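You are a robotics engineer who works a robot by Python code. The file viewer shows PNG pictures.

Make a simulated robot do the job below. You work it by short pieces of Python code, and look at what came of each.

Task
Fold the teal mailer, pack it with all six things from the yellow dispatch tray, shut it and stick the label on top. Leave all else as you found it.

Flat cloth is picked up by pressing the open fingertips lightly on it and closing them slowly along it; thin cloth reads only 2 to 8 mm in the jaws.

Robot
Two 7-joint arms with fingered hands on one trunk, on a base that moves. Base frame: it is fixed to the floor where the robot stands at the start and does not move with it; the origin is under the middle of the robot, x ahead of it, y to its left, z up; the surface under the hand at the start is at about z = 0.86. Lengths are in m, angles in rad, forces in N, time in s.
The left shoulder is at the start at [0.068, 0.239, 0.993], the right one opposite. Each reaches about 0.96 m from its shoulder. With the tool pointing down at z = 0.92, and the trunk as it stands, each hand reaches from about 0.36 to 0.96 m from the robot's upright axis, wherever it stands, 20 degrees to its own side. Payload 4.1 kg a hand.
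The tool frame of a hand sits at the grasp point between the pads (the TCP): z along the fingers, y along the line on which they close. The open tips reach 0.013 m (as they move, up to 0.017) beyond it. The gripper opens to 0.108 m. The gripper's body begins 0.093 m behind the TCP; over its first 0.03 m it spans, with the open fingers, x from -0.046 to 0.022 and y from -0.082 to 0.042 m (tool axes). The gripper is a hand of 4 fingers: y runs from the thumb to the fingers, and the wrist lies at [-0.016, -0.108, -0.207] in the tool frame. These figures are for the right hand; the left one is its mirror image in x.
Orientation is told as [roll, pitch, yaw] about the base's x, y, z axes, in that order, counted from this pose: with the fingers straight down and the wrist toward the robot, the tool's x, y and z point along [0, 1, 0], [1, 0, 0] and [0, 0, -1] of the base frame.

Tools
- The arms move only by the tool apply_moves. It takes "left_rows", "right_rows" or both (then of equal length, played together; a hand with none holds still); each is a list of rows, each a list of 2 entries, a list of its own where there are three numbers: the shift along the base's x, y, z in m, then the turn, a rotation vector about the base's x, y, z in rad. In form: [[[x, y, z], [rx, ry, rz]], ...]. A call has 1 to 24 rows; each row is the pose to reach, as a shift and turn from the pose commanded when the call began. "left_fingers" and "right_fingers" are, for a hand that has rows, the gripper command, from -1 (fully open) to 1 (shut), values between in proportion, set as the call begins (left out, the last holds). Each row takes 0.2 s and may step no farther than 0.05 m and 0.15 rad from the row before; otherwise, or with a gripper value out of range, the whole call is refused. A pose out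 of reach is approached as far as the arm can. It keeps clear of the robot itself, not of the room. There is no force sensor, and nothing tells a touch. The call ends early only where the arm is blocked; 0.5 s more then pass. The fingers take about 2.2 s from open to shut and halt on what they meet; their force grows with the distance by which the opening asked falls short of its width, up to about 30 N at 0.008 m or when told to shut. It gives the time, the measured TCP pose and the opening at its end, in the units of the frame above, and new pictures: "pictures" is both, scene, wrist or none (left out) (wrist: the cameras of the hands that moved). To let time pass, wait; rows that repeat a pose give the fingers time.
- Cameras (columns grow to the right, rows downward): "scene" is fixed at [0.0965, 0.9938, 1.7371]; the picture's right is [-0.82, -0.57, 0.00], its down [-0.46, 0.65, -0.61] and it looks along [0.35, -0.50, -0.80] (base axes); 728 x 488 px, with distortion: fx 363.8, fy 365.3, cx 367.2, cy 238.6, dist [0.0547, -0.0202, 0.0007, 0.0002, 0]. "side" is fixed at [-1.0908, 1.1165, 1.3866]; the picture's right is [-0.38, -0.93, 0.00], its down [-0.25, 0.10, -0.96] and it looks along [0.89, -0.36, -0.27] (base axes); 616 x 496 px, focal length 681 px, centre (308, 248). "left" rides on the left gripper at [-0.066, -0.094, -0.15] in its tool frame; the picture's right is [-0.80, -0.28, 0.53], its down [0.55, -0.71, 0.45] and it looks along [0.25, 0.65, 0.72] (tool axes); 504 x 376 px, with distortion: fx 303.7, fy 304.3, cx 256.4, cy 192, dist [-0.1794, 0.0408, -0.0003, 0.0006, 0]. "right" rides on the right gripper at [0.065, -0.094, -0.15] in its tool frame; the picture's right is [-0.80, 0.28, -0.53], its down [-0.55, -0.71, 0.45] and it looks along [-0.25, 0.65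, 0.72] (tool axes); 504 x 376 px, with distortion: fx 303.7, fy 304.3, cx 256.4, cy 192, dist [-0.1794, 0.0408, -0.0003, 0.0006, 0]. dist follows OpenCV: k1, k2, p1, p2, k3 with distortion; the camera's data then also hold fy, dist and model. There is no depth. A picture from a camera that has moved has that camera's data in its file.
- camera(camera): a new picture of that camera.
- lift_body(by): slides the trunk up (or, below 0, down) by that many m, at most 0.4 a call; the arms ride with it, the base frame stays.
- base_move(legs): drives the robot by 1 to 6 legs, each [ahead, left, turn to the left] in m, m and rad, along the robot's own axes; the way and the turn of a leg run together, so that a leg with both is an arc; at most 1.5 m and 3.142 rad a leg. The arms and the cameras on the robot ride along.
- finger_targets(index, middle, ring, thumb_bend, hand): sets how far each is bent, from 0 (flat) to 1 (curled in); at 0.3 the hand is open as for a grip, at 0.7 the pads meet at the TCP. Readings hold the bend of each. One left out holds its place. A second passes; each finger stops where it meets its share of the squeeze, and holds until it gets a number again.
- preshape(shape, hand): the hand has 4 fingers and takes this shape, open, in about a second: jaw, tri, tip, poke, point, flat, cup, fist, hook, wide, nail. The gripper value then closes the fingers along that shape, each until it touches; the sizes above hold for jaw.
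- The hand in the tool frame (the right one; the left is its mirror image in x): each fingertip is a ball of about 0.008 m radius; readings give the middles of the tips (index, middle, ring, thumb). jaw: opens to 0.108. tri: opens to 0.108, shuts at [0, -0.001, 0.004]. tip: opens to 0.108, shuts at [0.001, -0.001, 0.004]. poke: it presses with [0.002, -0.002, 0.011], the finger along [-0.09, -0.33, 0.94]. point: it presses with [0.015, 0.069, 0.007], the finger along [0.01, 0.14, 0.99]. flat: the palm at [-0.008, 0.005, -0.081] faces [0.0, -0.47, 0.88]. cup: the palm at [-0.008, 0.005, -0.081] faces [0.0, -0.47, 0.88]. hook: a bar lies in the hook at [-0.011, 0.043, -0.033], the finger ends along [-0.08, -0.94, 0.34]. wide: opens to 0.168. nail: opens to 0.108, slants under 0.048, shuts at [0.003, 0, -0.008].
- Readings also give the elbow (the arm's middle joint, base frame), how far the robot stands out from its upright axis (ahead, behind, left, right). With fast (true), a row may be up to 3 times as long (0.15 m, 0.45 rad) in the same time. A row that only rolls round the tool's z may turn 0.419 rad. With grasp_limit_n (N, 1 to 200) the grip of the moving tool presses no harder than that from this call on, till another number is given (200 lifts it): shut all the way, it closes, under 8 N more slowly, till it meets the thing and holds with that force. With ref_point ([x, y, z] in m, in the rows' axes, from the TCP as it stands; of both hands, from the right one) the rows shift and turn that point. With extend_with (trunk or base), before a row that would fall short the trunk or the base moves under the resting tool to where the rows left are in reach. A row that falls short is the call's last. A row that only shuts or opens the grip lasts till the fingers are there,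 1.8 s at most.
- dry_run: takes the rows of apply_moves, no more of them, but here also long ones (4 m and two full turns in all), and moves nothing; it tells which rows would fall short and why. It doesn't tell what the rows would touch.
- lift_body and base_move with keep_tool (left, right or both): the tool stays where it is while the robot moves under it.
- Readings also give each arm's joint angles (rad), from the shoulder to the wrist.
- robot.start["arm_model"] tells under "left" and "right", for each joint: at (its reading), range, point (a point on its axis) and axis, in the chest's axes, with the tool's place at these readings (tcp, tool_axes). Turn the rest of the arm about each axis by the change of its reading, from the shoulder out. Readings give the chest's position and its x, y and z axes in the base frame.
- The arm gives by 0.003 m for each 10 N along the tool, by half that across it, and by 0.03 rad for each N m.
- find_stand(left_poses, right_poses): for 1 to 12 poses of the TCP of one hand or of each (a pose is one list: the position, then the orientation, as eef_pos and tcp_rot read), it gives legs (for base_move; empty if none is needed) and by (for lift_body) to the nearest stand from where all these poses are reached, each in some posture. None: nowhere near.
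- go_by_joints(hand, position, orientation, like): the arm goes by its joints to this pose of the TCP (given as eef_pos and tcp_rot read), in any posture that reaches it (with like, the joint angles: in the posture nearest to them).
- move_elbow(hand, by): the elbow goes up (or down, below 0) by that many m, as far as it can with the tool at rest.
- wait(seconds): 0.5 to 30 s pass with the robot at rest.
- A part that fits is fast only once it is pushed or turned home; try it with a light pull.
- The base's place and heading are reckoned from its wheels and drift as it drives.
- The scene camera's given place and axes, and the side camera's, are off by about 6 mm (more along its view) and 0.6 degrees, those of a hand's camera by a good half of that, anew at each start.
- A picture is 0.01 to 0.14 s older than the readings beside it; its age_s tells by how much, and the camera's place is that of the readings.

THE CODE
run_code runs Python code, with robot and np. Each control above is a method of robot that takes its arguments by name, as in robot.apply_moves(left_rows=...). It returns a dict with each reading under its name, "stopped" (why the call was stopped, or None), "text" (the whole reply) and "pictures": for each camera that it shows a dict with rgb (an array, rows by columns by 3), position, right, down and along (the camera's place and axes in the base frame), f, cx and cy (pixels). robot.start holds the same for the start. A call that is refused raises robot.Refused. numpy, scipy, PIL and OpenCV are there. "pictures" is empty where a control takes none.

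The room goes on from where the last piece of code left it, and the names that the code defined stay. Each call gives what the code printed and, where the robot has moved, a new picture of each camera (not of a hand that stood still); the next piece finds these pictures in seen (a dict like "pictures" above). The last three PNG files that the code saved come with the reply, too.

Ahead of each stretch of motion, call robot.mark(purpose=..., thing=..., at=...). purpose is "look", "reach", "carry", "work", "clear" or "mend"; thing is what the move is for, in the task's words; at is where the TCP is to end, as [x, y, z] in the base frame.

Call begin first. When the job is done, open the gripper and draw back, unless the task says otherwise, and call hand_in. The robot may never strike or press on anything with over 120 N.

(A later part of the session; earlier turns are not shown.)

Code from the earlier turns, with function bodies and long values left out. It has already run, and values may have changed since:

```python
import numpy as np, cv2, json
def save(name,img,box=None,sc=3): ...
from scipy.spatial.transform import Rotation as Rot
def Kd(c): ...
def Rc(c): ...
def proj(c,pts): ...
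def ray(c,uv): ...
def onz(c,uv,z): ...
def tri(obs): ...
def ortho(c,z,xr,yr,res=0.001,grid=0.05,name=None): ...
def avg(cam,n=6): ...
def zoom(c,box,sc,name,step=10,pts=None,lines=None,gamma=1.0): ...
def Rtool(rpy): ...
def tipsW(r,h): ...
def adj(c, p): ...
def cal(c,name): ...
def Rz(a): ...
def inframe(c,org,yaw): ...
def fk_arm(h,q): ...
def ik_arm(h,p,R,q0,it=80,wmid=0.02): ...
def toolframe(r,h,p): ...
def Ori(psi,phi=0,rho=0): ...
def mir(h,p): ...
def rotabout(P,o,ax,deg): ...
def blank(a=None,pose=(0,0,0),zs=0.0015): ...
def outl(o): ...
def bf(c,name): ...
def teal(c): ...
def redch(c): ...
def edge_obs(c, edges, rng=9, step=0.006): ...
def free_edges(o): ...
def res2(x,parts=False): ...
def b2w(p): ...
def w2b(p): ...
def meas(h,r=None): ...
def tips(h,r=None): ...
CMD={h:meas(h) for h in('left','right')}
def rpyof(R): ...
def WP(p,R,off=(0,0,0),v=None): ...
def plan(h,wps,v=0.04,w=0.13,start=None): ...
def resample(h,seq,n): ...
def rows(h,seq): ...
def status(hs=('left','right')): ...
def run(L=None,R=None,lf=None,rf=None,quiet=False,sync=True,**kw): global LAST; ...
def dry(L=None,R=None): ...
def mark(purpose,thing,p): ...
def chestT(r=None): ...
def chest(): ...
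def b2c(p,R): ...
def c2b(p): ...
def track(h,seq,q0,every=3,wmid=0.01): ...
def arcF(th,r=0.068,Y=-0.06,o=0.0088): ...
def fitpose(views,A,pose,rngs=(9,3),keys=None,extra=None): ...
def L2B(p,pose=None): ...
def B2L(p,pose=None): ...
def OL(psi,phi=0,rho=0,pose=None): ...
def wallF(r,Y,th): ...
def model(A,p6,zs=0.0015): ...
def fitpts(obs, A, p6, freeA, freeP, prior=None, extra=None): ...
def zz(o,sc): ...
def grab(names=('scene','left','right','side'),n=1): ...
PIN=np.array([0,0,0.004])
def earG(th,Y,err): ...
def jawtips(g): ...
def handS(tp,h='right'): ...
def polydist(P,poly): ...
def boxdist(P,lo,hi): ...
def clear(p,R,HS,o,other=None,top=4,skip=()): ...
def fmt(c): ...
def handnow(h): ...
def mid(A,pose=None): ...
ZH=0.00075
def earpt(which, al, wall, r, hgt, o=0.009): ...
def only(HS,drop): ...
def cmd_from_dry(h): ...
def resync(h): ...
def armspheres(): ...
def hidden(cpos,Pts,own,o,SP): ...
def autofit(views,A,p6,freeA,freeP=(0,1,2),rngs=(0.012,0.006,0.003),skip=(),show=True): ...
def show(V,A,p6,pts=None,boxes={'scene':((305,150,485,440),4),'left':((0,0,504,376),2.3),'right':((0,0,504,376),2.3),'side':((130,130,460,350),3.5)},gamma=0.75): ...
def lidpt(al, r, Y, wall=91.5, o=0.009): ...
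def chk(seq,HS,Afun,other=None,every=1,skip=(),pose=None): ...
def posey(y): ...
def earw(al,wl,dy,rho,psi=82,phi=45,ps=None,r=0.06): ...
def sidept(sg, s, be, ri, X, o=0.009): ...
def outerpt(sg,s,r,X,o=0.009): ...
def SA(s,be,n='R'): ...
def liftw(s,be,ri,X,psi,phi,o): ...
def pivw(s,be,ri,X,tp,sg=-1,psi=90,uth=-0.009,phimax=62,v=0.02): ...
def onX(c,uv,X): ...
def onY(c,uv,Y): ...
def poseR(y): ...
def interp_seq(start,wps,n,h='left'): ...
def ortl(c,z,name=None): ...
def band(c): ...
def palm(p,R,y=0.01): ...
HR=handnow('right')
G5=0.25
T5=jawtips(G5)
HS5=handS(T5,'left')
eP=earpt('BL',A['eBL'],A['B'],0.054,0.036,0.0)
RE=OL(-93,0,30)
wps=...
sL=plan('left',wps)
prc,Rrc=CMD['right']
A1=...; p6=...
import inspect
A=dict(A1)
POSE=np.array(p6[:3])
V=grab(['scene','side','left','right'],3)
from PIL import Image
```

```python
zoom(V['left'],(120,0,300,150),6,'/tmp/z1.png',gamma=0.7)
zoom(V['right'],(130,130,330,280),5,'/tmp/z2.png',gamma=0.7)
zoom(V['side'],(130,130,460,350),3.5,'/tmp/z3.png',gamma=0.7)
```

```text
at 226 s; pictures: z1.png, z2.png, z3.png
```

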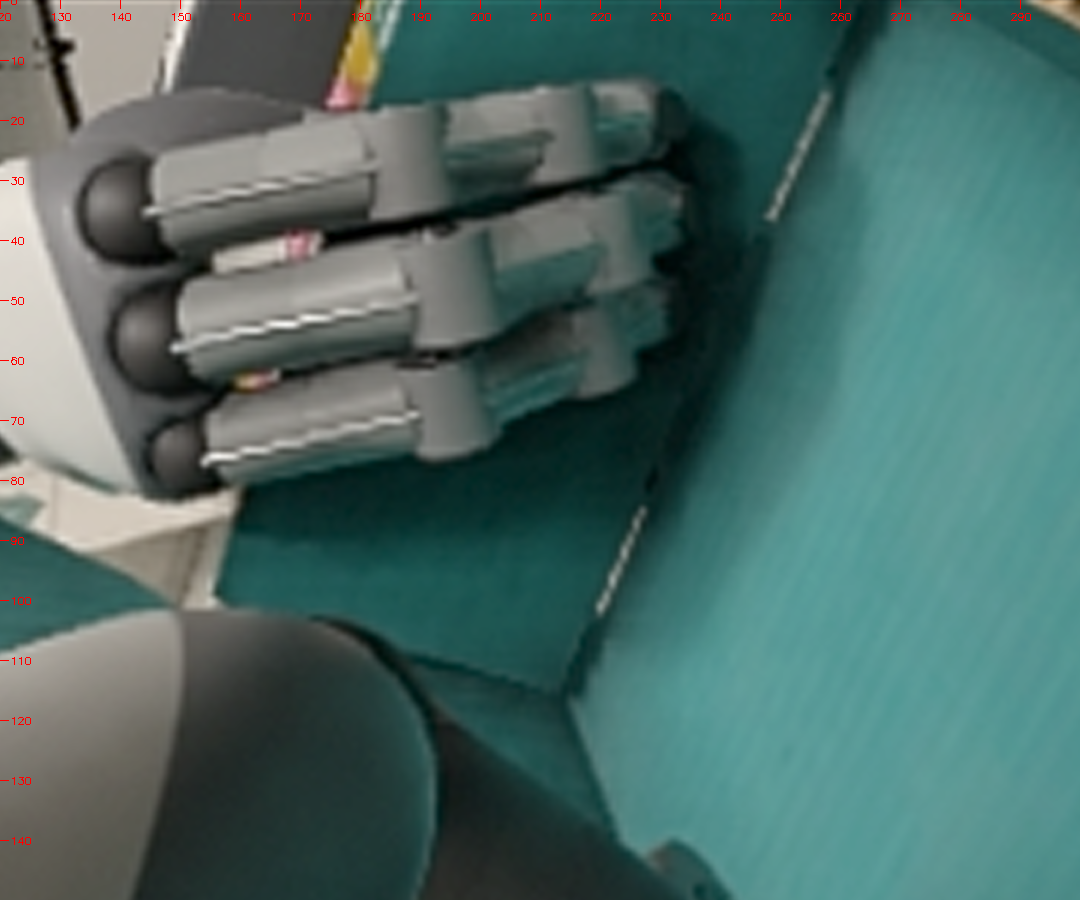

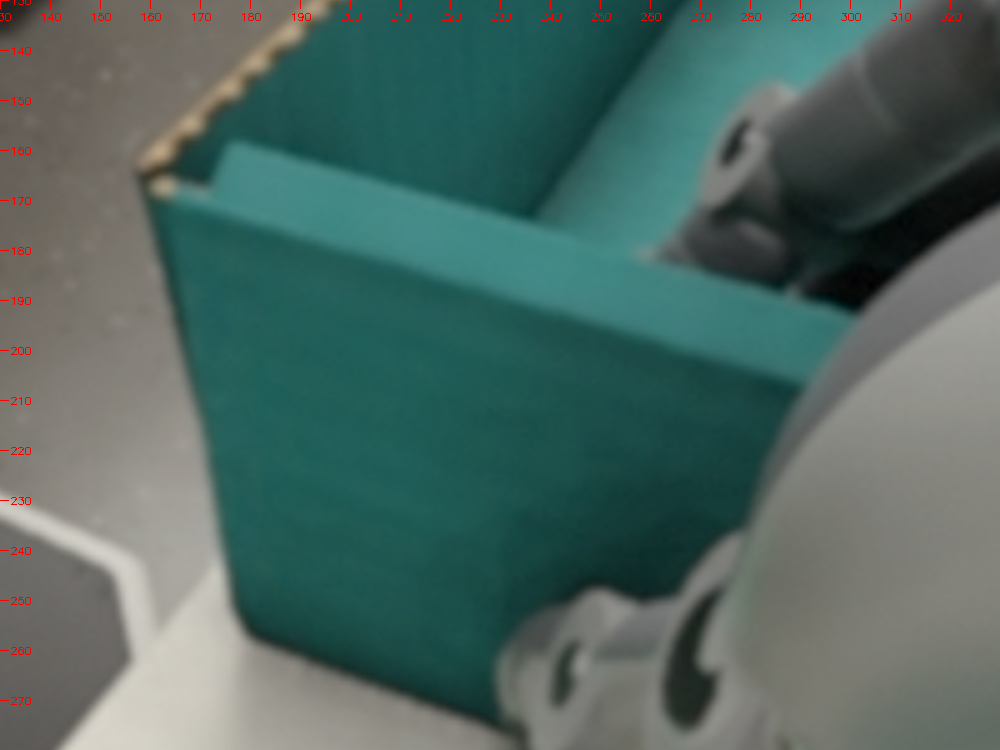

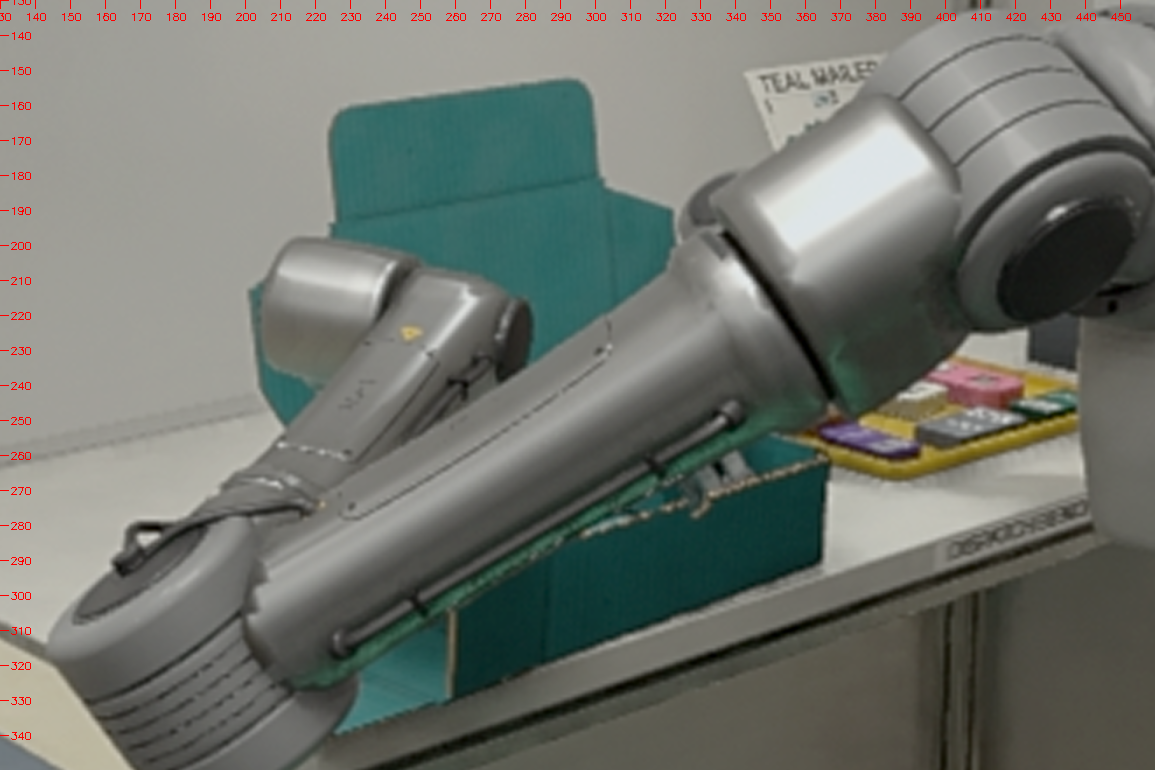

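```python
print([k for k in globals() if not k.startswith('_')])
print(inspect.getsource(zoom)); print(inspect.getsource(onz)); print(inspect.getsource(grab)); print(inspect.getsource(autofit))
c=V['left']
for px in [(258.3,15),(248,36.3),(227.2,84.5),(219.5,102),(214,115.5)]:
    print(px,[B2L(onz(c,px,z)).round(4) for z in (0.0027,0.004,0.0055)])
print([B2L(t).round(4) for t in tips('right')])
m=mid(A)
zoom(c,(190,0,290,130),8,'/tmp/z1.png',gamma=0.6,lines=[proj(c,np.vstack([m[k],m[k][:1]])) for k in ('slotR1','slotR-1','base')])
```

```text
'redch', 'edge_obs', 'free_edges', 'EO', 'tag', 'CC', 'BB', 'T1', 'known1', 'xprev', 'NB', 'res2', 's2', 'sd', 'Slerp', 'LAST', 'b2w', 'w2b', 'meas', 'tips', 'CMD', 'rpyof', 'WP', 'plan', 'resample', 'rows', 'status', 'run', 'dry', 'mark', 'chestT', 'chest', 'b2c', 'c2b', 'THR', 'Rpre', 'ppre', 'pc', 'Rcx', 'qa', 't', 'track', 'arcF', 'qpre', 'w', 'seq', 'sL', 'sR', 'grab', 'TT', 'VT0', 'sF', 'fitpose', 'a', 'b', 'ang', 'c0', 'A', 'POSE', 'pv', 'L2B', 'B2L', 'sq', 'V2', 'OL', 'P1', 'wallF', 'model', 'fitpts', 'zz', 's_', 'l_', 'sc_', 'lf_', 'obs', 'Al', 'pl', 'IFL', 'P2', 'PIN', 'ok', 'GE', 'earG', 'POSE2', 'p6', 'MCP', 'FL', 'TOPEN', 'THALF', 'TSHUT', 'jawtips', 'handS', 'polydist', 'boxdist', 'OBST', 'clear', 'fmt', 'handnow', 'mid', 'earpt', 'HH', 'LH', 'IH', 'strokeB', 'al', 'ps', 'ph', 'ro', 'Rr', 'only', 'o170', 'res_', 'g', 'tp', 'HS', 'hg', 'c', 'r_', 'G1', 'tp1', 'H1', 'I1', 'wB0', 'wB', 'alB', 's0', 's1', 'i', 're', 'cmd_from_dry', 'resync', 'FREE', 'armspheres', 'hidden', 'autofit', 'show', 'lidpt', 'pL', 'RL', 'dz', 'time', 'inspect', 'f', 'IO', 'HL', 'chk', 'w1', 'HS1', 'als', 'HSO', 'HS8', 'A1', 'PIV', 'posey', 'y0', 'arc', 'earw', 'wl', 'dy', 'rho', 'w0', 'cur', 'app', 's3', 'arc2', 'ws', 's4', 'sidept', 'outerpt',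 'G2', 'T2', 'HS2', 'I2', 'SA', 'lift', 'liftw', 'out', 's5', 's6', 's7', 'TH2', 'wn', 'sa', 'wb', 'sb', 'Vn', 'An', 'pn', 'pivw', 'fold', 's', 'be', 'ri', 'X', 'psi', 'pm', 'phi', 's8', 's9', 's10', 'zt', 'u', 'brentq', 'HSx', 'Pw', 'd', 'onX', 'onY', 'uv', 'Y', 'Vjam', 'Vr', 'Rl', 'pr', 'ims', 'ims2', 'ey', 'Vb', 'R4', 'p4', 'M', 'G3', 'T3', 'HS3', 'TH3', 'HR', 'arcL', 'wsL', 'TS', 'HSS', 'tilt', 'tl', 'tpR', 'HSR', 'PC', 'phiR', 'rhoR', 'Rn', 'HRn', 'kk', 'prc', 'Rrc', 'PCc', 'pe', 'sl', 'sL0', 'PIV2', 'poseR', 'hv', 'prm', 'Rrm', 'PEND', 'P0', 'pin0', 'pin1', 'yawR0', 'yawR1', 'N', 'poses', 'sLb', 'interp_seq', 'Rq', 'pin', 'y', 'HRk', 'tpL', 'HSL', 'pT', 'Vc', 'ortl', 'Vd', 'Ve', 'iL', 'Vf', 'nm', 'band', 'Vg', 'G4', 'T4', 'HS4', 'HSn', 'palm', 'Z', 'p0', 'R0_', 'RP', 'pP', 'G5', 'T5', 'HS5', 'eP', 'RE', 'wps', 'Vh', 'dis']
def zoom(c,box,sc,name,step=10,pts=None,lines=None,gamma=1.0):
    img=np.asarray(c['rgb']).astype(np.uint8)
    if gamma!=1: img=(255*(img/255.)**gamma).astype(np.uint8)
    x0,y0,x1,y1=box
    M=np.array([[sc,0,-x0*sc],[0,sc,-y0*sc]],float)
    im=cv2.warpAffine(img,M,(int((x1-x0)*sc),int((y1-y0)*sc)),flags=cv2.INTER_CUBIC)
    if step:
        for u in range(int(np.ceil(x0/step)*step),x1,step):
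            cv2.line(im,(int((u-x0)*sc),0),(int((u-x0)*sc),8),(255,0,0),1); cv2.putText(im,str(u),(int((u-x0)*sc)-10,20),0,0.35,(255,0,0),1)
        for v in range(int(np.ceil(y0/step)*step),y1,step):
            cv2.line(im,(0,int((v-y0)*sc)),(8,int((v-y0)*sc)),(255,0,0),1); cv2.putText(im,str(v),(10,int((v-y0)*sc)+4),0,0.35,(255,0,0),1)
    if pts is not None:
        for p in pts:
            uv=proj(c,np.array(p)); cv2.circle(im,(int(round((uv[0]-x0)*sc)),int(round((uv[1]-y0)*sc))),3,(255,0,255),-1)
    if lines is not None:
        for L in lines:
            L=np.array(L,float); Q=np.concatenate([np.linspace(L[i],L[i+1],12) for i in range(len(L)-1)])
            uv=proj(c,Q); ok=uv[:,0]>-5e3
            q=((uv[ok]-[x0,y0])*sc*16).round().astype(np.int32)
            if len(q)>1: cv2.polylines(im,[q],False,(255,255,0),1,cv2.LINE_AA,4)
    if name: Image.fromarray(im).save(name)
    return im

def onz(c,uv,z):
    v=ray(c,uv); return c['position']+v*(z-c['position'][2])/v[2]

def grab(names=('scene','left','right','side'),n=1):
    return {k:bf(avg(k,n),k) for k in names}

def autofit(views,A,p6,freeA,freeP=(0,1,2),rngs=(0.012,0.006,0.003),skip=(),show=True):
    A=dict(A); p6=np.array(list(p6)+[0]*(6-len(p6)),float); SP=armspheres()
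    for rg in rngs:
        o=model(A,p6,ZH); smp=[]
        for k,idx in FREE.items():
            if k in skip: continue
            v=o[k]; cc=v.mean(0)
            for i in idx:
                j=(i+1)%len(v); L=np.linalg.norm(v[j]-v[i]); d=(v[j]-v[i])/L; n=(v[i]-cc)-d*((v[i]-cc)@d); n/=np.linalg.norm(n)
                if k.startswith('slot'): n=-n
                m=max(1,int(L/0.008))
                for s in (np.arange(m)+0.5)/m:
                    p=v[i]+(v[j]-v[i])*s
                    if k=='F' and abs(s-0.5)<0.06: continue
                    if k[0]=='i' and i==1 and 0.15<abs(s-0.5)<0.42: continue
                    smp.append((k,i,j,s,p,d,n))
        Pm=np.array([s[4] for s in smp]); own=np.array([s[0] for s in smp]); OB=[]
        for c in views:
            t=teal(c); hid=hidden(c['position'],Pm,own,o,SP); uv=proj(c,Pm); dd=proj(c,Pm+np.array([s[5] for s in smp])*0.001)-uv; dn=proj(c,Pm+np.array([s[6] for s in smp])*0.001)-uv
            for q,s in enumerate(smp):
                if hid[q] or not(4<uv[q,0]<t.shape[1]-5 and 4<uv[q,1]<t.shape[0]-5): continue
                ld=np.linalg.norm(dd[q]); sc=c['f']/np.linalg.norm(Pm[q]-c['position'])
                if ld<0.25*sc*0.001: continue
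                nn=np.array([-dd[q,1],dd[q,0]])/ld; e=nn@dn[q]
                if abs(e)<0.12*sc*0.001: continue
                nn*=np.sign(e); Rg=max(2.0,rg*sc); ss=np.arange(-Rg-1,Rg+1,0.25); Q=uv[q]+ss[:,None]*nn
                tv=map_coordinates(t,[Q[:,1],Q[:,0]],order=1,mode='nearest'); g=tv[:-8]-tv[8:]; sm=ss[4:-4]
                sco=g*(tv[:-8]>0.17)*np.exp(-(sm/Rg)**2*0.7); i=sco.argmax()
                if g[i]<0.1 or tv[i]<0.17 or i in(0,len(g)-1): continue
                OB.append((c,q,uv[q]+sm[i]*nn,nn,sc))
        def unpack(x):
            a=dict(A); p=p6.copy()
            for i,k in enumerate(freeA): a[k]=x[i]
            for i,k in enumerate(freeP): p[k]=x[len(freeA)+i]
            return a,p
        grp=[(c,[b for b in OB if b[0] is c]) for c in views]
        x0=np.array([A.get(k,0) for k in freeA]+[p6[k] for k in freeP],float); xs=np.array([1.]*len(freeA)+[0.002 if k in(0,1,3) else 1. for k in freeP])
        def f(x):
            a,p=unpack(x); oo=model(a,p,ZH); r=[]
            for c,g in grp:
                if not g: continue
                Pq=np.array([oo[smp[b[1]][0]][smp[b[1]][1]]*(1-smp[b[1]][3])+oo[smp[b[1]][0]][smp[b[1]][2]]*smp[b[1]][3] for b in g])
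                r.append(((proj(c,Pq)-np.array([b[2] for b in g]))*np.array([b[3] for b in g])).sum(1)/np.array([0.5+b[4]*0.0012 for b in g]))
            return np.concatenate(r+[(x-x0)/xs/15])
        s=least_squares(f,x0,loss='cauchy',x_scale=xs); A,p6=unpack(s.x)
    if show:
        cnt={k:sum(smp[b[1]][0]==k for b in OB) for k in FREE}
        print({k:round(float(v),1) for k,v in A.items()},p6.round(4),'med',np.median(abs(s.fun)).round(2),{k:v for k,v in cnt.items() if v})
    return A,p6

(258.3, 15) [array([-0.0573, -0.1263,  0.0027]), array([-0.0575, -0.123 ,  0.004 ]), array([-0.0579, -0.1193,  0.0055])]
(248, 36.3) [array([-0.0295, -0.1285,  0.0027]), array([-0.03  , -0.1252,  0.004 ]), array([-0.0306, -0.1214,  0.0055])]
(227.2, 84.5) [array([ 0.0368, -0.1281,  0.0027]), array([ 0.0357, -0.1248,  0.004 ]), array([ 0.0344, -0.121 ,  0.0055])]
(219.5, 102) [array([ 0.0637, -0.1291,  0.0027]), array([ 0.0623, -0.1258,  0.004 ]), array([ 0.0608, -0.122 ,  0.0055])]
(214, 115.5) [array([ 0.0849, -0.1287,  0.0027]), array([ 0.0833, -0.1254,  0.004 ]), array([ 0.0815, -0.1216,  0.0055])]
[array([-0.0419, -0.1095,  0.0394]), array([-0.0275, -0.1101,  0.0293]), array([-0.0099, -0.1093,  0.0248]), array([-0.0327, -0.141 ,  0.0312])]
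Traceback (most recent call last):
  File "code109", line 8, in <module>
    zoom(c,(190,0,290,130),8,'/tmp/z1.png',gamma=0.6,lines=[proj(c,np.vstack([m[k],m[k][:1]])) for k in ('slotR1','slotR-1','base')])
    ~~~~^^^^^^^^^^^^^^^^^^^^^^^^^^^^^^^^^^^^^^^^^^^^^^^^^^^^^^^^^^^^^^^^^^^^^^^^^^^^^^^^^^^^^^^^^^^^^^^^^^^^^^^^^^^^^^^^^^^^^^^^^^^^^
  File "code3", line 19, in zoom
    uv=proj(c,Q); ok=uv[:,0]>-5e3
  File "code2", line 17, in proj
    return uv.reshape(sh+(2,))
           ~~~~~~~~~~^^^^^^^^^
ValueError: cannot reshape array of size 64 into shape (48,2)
at 226 s; pictures: none, as the robot has not moved
```

```python
m=blank(A,POSE,0.0027)
zoom(c,(190,0,290,130),8,'/tmp/z1.png',gamma=0.6,lines=[np.vstack([m[k],m[k][:1]]) for k in ('slotR1','slotR-1','base')])
zoom(c,(190,0,290,130),8,'/tmp/z2.png',gamma=0.6)
zoom(c,(260,90,440,300),5,'/tmp/z3.png',gamma=0.6,lines=[np.vstack([m[k],m[k][:1]]) for k in ('slotL1','slotL-1','base')])
print(c['position'],B2L(c['position']),ZH)
```

```text
[-0.1649  0.2077  0.1475] [-0.0886  0.2362  0.1475] 0.00075
at 226 s; pictures: z1.png, z2.png, z3.png
```

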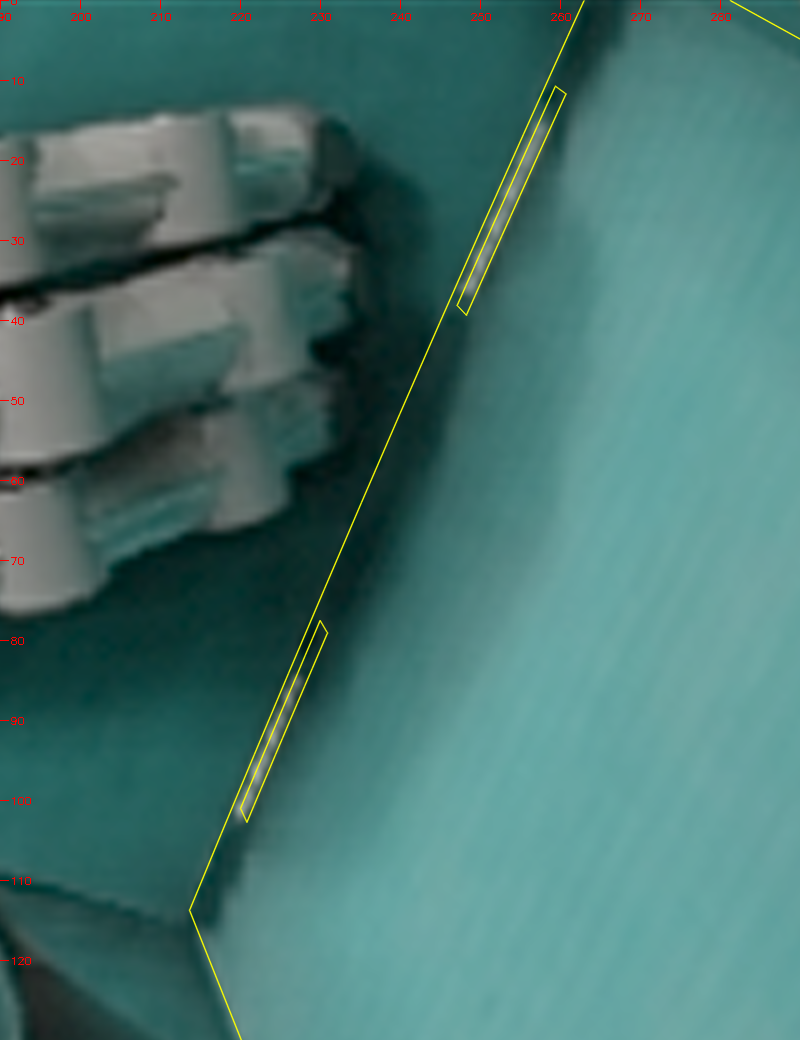

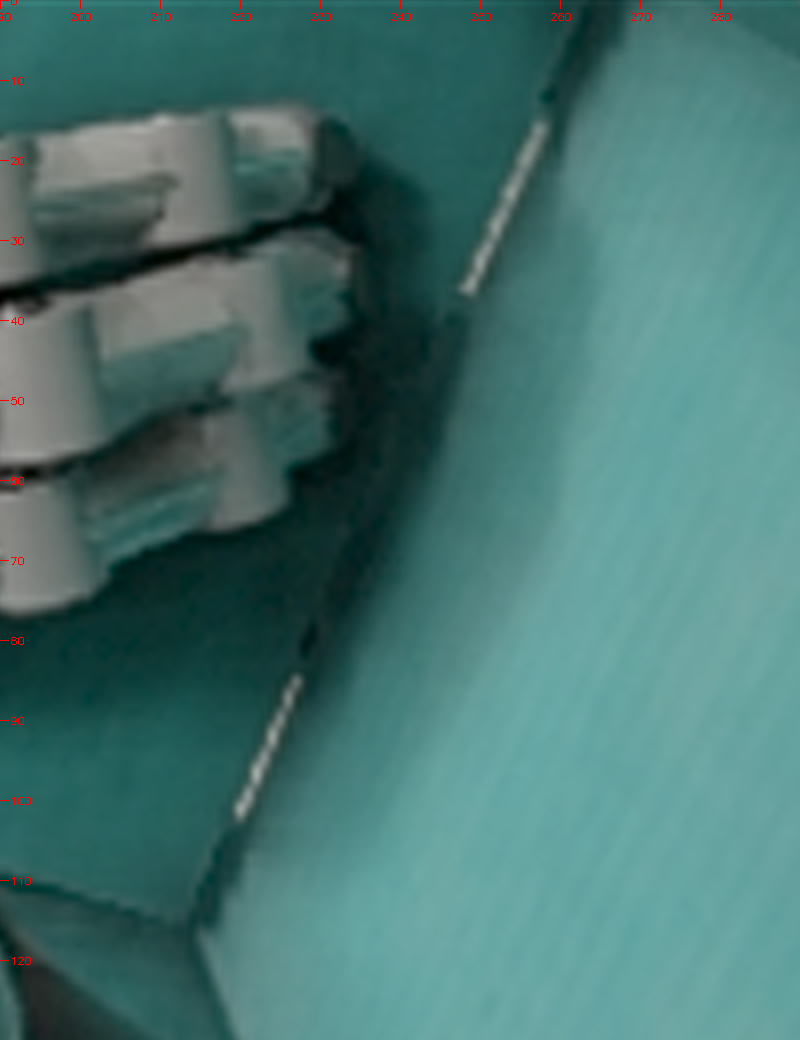

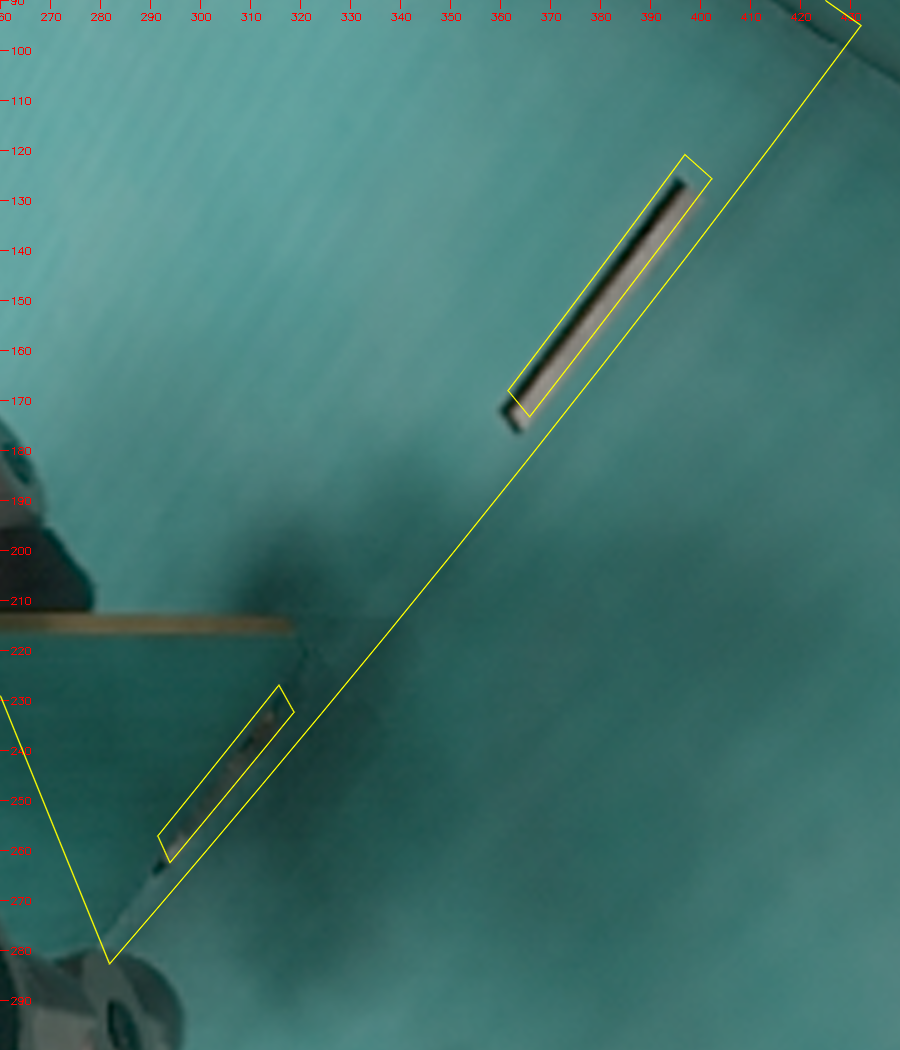

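```python
V0=V
pL,RL=CMD['left']
eyv=L2B(np.array([0,1.,0]))-L2B(np.zeros(3)); exv=L2B(np.array([1.,0,0]))-L2B(np.zeros(3))
p1=pL-eyv*0.008
pl=B2L(p1); pl2=rotabout(pl,np.array([0.0842,0,ZH]),[0,-1,0],3.7); p2=L2B(pl2)
R2=Rot.from_rotvec(-eyv*np.radians(3.7)).as_matrix()@RL
print(pl,pl2)
mark('work','teal mailer: back wall',p2)
s=plan('left',[WP(p1,RL,v=0.003)])+[(p1,RL)]*2
run(L=s,lf=1,grasp_limit_n=14)
run(L=plan('left',[WP(p2,R2,v=0.002)]))
V=grab(['scene','side','left','right'],3)
sk=('eFR','eBR','iR','slotR1','slotR-1')
A1,p6=autofit([V['scene'],V['side'],V['left'],V['right']],dict(A,B=87.5,eBL=88),POSE,['F','B','eBL'],skip=sk,rngs=(0.008,0.005,0.003))
zoom(V['left'],(120,0,300,150),6,'/tmp/z1.png',gamma=0.7)
zoom(V['right'],(130,130,330,280),5,'/tmp/z2.png',gamma=0.7)
```

```text
[0.0306 0.1329 0.0452] [0.0278 0.1329 0.0416]
t 227.3
left tcp [-0.0392  0.114   0.045 ] err mm [-0.4  1.1 -0.2] deg [0.1 0.3 0.1] open 0.0065 bend [0.67, 0.7, 0.71, 0.66] 
   q [0.576, 0.85, -0.7, 2.143, 0.953, -1.031, -0.606] elbow [-0.366  0.462  0.156] 
   tips [[-0.0447, 0.1025, 0.0368], [-0.0284, 0.107, 0.0472], [-0.0152, 0.1088, 0.0591], [-0.0383, 0.1267, 0.0424]] 
   tool tips [[-0.0091, 0.0114, 0.0042], [0.0103, 0.0074, 0.0033], [0.0277, 0.006, -0.0005], [-0.0001, -0.0126, 0.0029]]
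t 228.5
left tcp [-0.042   0.1129  0.0422] err mm [-0.4  0.2  0.6] deg [ 0.1  0.1 -0.2] open 0.0013 bend [0.71, 0.71, 0.71, 0.68] 
   q [0.538, 0.845, -0.707, 2.169, 0.862, -1.002, -0.614] elbow [-0.375  0.461  0.148] 
   tips [[-0.0464, 0.1083, 0.0359], [-0.0312, 0.1077, 0.0441], [-0.0191, 0.1076, 0.0571], [-0.0419, 0.1222, 0.0399]] 
   tool tips [[-0.0073, 0.0045, 0.0027], [0.0099, 0.0055, 0.0043], [0.0272, 0.0059, 0.0001], [-0.001, -0.0093, 0.0021]]
{'F': 87.5, 'eBL': 85.0, 'B': 84.9, 'eBR': 90.0, 'lid': 0.0, 'eFR': 91.0, 'sR': 91.0, 's1R': 65.0, 's2R': 114.0, 'sL': 0.0} [-0.0616 -0.0203  4.3151  0.      0.      0.    ] med 0.23 {'F': 52, 'tuck': 75, 'wL': 41, 'eBL': 21, 'eFL': 5, 'iL': 30, 'sL': 25, 'slotL1': 1, 'slotL-1': 8, 'wR': 30, 'sR': 25}
at 229 s; pictures: scene, left, side, z1.png, z2.png
```

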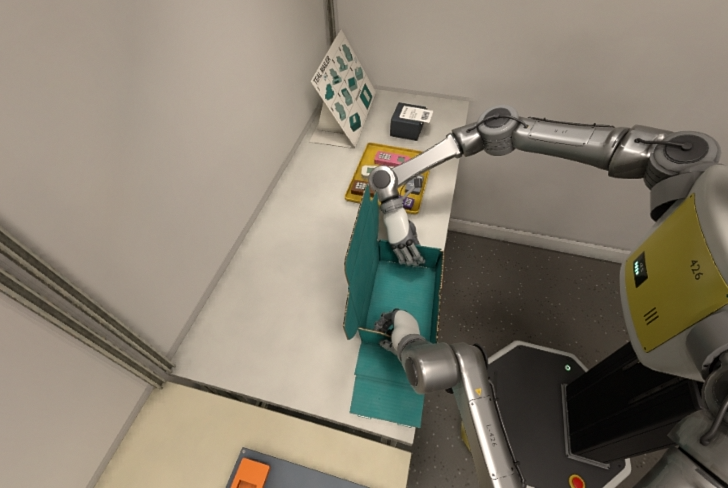

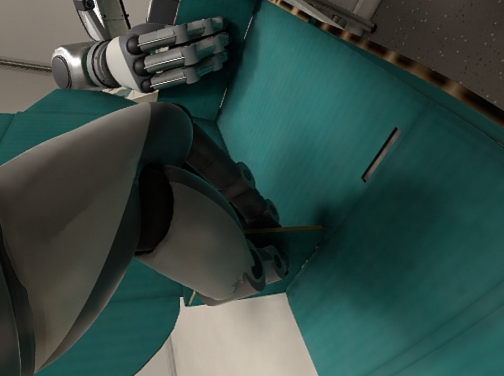

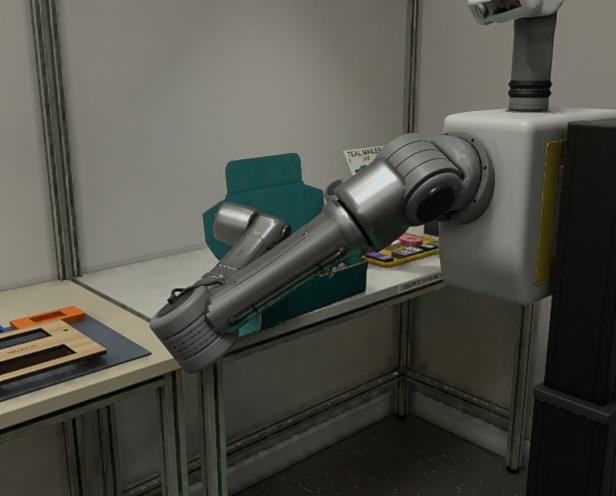

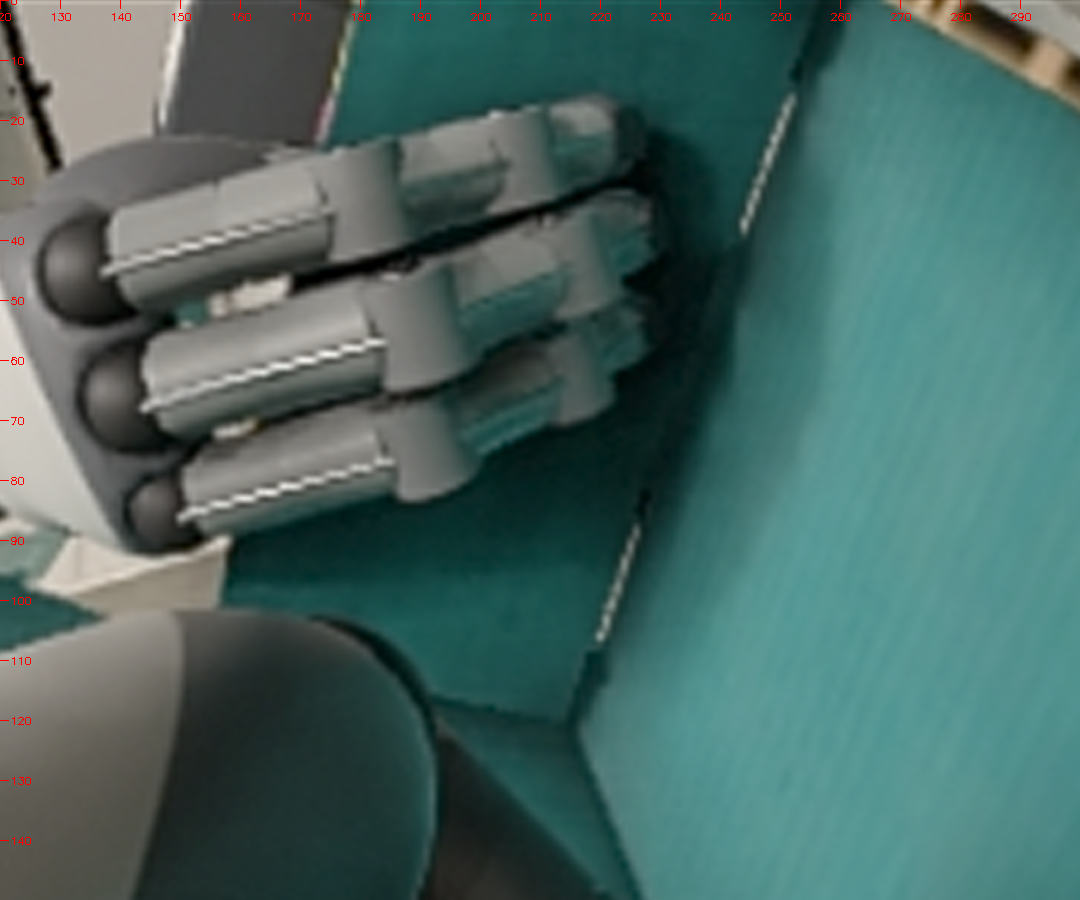

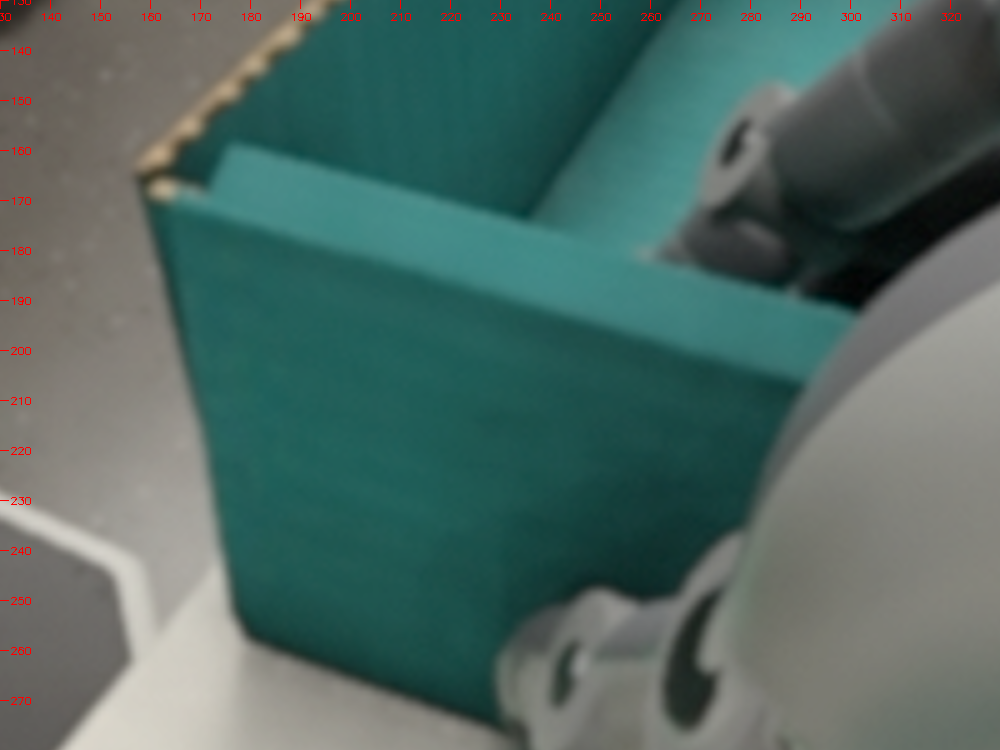

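```python
A=dict(A1); POSE=np.array(p6[:3])
pL,RL=CMD['left']
pl=B2L(pL); pl2=rotabout(pl,np.array([0.0842,0,ZH]),[0,-1,0],3.2); p2=L2B(pl2)
R2=Rot.from_rotvec(-eyv*np.radians(3.2)).as_matrix()@RL
run(L=plan('left',[WP(p2,R2,v=0.002)]),quiet=True)
V1=grab(['left','right'],3)
mark('work','teal mailer: right inner wall',CMD['right'][0])
LAST=robot.finger_targets(index=0.8,middle=0.8,ring=0.8,hand='right')
status(); print([B2L(t).round(4) for t in tips('right')])
V=grab(['scene','side','left','right'],3)
A1,p6=autofit([V['scene'],V['side'],V['left'],V['right']],dict(A,B=87.5,eBL=86),POSE,['F','B','eBL'],skip=sk,rngs=(0.008,0.005,0.003))
a=zoom(V1['left'],(195,0,285,135),6,None,gamma=0.7); b=zoom(V['left'],(195,0,285,135),6,None,gamma=0.7); Image.fromarray(np.hstack([a,b])).save('/tmp/z1.png')
a=zoom(V1['right'],(140,130,330,280),3.5,None,gamma=0.7); b=zoom(V['right'],(140,130,330,280),3.5,None,gamma=0.7); Image.fromarray(np.hstack([a,b])).save('/tmp/z2.png')
```

```text
left tcp [-0.0449  0.1129  0.0396] err mm [-1.1  0.3  1.1] deg [ 0.  -0.2 -0.4] open 0.0011 bend [0.71, 0.71, 0.71, 0.68] 
   q [0.492, 0.827, -0.702, 2.19, 0.777, -0.983, -0.632] elbow [-0.39   0.46   0.134] 
   tips [[-0.0494, 0.1079, 0.0325], [-0.0348, 0.1081, 0.0415], [-0.023, 0.1075, 0.0559], [-0.0442, 0.1232, 0.0369]] 
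   tool tips [[-0.008, 0.0049, 0.0028], [0.0091, 0.0051, 0.0044], [0.0272, 0.0059, 0.0001], [-0.0009, -0.0103, 0.0027]]
right tcp [-0.0837 -0.1503  0.0357] err mm [-0.5  1.4 -1.3] deg [-0.3  0.2  0.1] open 0.0076 bend [0.73, 0.72, 0.73, 0.64] 
   q [1.176, 0.738, -1.503, 1.035, -0.613, 1.421, 1.824] elbow [-0.225 -0.437  0.281] 
   tips [[-0.0866, -0.1481, 0.039], [-0.0758, -0.1431, 0.0317], [-0.0571, -0.1458, 0.0259], [-0.0826, -0.1686, 0.0285]] 
   tool tips [[0.0038, 0.003, -0.0011], [-0.01, 0.0055, -0.0003], [-0.0281, -0.0003, -0.0055], [-0.0012, -0.0192, 0.0043]]
[array([-0.0346, -0.1256,  0.039 ]), array([-0.0234, -0.1214,  0.0317]), array([-0.005 , -0.1255,  0.0259]), array([-0.0321, -0.1463,  0.0285])]
{'F': 86.5, 'eBL': 80.7, 'B': 88.4, 'eBR': 90.0, 'lid': 0.0, 'eFR': 91.0, 'sR': 91.0, 's1R': 65.0, 's2R': 114.0, 'sL': 0.0} [-0.0573 -0.0257  5.9835  0.      0.      0.    ] med 0.25 {'F': 58, 'tuck': 73, 'wL': 42, 'eBL': 18, 'eFL': 8, 'iL': 31, 'sL': 21, 'slotL-1': 8, 'wR': 19, 'sR': 20}
at 231 s; pictures: scene, right, left, side, z1.png, z2.png
```

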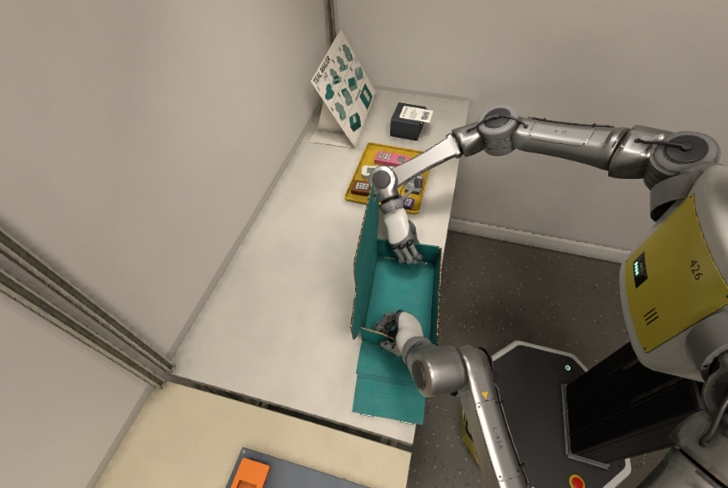

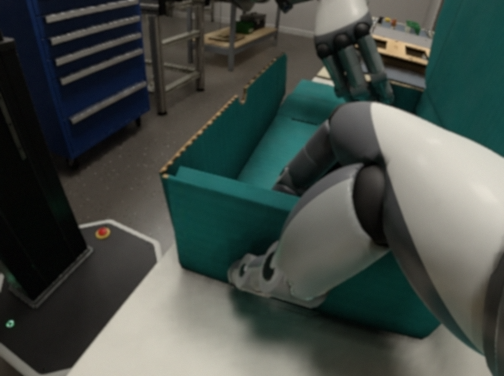

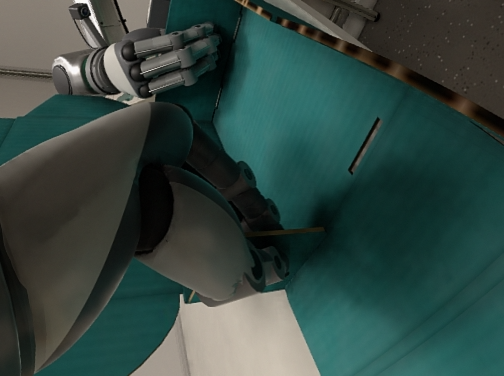

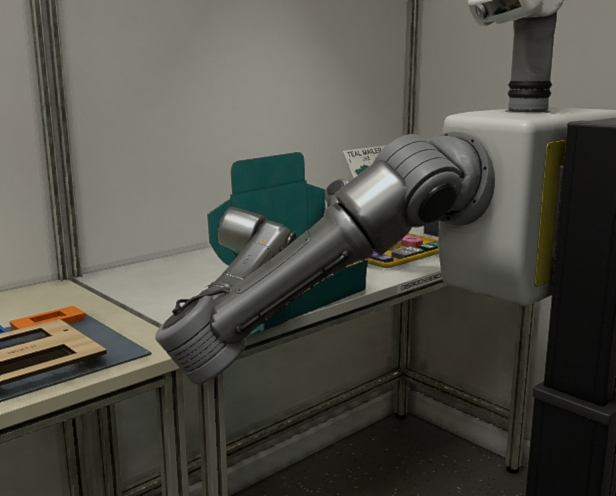

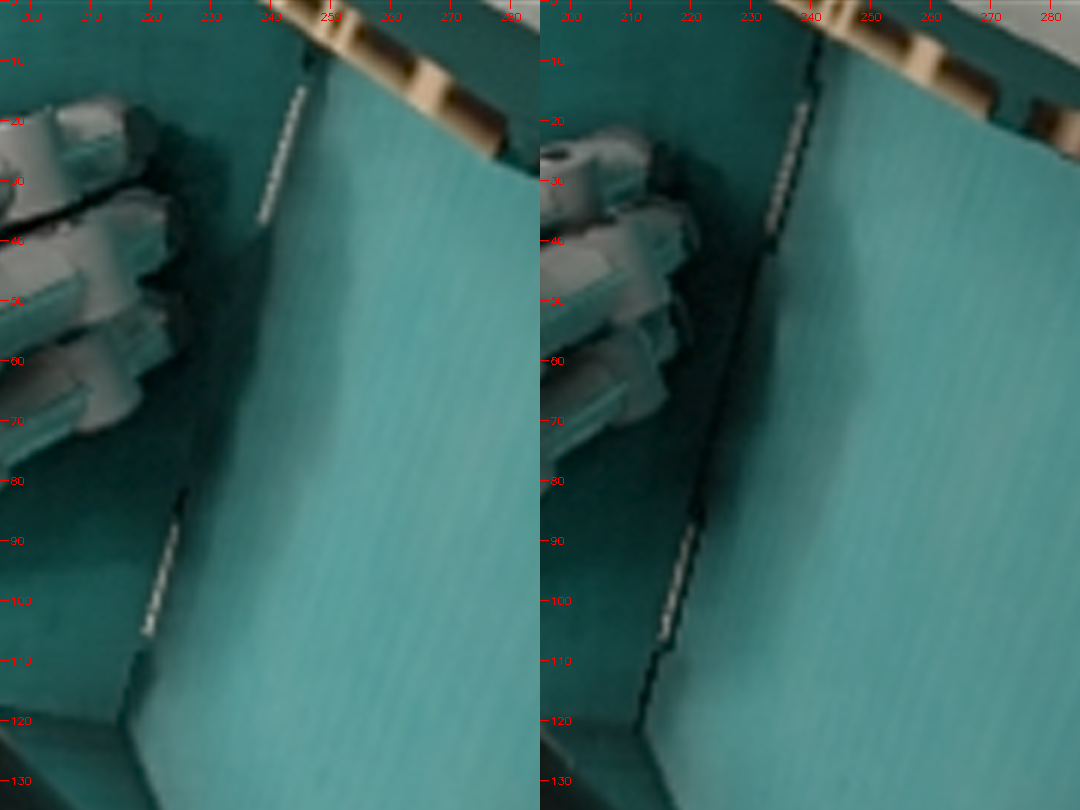

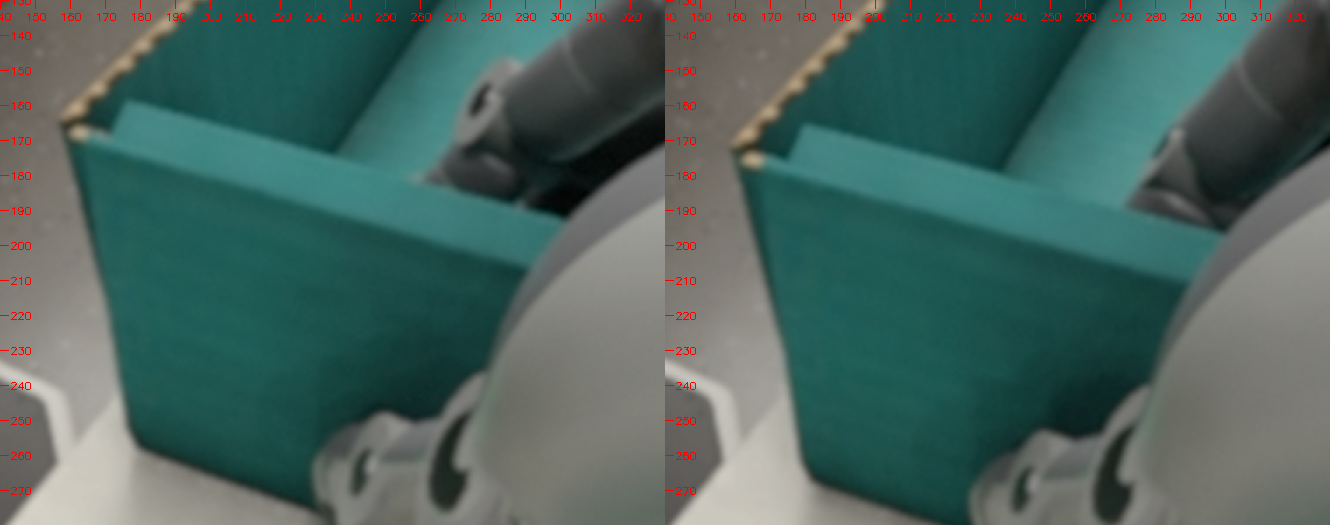

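```python
A=dict(A1); POSE=np.array(p6[:3]); V1=V
pR,RR=CMD['right']; pR0=pR.copy()
print(palm(*meas('right')))
mark('work','teal mailer: right inner wall',pR+[0,0,-0.003])
run(R=plan('right',[WP(pR+[0,0,-0.014],RR,v=0.004)]))
V=grab(['left','right'],3)
a=zoom(V1['left'],(195,0,285,135),6,None,gamma=0.7); b=zoom(V['left'],(195,0,285,135),6,None,gamma=0.7); Image.fromarray(np.hstack([a,b])).save('/tmp/z1.png')
a=zoom(V1['right'],(140,130,330,280),3.5,None,gamma=0.7); b=zoom(V['right'],(140,130,330,280),3.5,None,gamma=0.7); Image.fromarray(np.hstack([a,b])).save('/tmp/z2.png')
print(LAST['text'])
```

```text
[array([ 0.0355, -0.1169,  0.0829]), array([ 0.027 , -0.1178,  0.088 ]), array([ 0.0082, -0.1199,  0.0993])]
t 232.1
right tcp [-0.0824 -0.1492  0.03  ] err mm [0.8 2.5 7. ] deg [-0.3  0.1  0.1] open 0.0076 bend [0.73, 0.72, 0.73, 0.65] 
   q [1.169, 0.726, -1.506, 1.011, -0.613, 1.424, 1.81] elbow [-0.226 -0.433  0.274] 
   tips [[-0.0843, -0.1475, 0.0337], [-0.0745, -0.142, 0.026], [-0.0548, -0.1444, 0.0212], [-0.081, -0.1684, 0.0235]] 
   tool tips [[0.0032, 0.0024, -0.002], [-0.01, 0.0055, -0.0003], [-0.0285, 0.0, -0.0069], [-0.001, -0.02, 0.0035]]
time_s: 232.1
left_eef_pos: [0.2599, 0.6992, 0.9002]
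left_tcp_rot: [0.647, 0.005, -1.193]
left_opening: 0.0009
left_shape: jaw
left_bend: [0.71, 0.71, 0.71, 0.68]
left_fingertips: [[-0.0082, 0.0049, 0.0038], [0.0091, 0.0051, 0.0044], [0.0272, 0.0055, 0.0006], [-0.0009, -0.0103, 0.0027]]
left_joint angles: [0.494, 0.827, -0.702, 2.187, 0.778, -0.981, -0.634]
left_elbow: [-0.1829, 0.9066, 0.9945]
right_eef_pos: [0.3153, 0.4402, 0.89]
right_tcp_rot: [0.544, -0.153, 2.046]
right_opening: 0.0076
right_shape: fingers
right_bend: [0.73, 0.72, 0.73, 0.65]
right_fingertips: [[0.0032, 0.0024, -0.002], [-0.01, 0.0055, -0.0003], [-0.0285, 0.0, -0.0069], [-0.001, -0.02, 0.0035]]
right_joint angles: [1.169, 0.726, -1.506, 1.011, -0.613, 1.424, 1.81]
right_elbow: [0.278, 0.1244, 1.1343]
right joints allow a turn about the tool's z of: [1.047, -0.698]
trunk travel left (down, up): [-0.724, 0.216]
robot x, y, heading: [-0.2587, 0.3532, 0.356]
stands out: [0.755, 0.289, 0.573, 0.476]
chest position: [-0.2545, 0.3564, 1.2181]
chest axes: [[0.9379, 0.3468, -0.0026], [-0.3468, 0.9379, -0.0006], [0.0022, 0.0015, 1.0]]
at 232 s; pictures: scene, right, side, z1.png, z2.png
```

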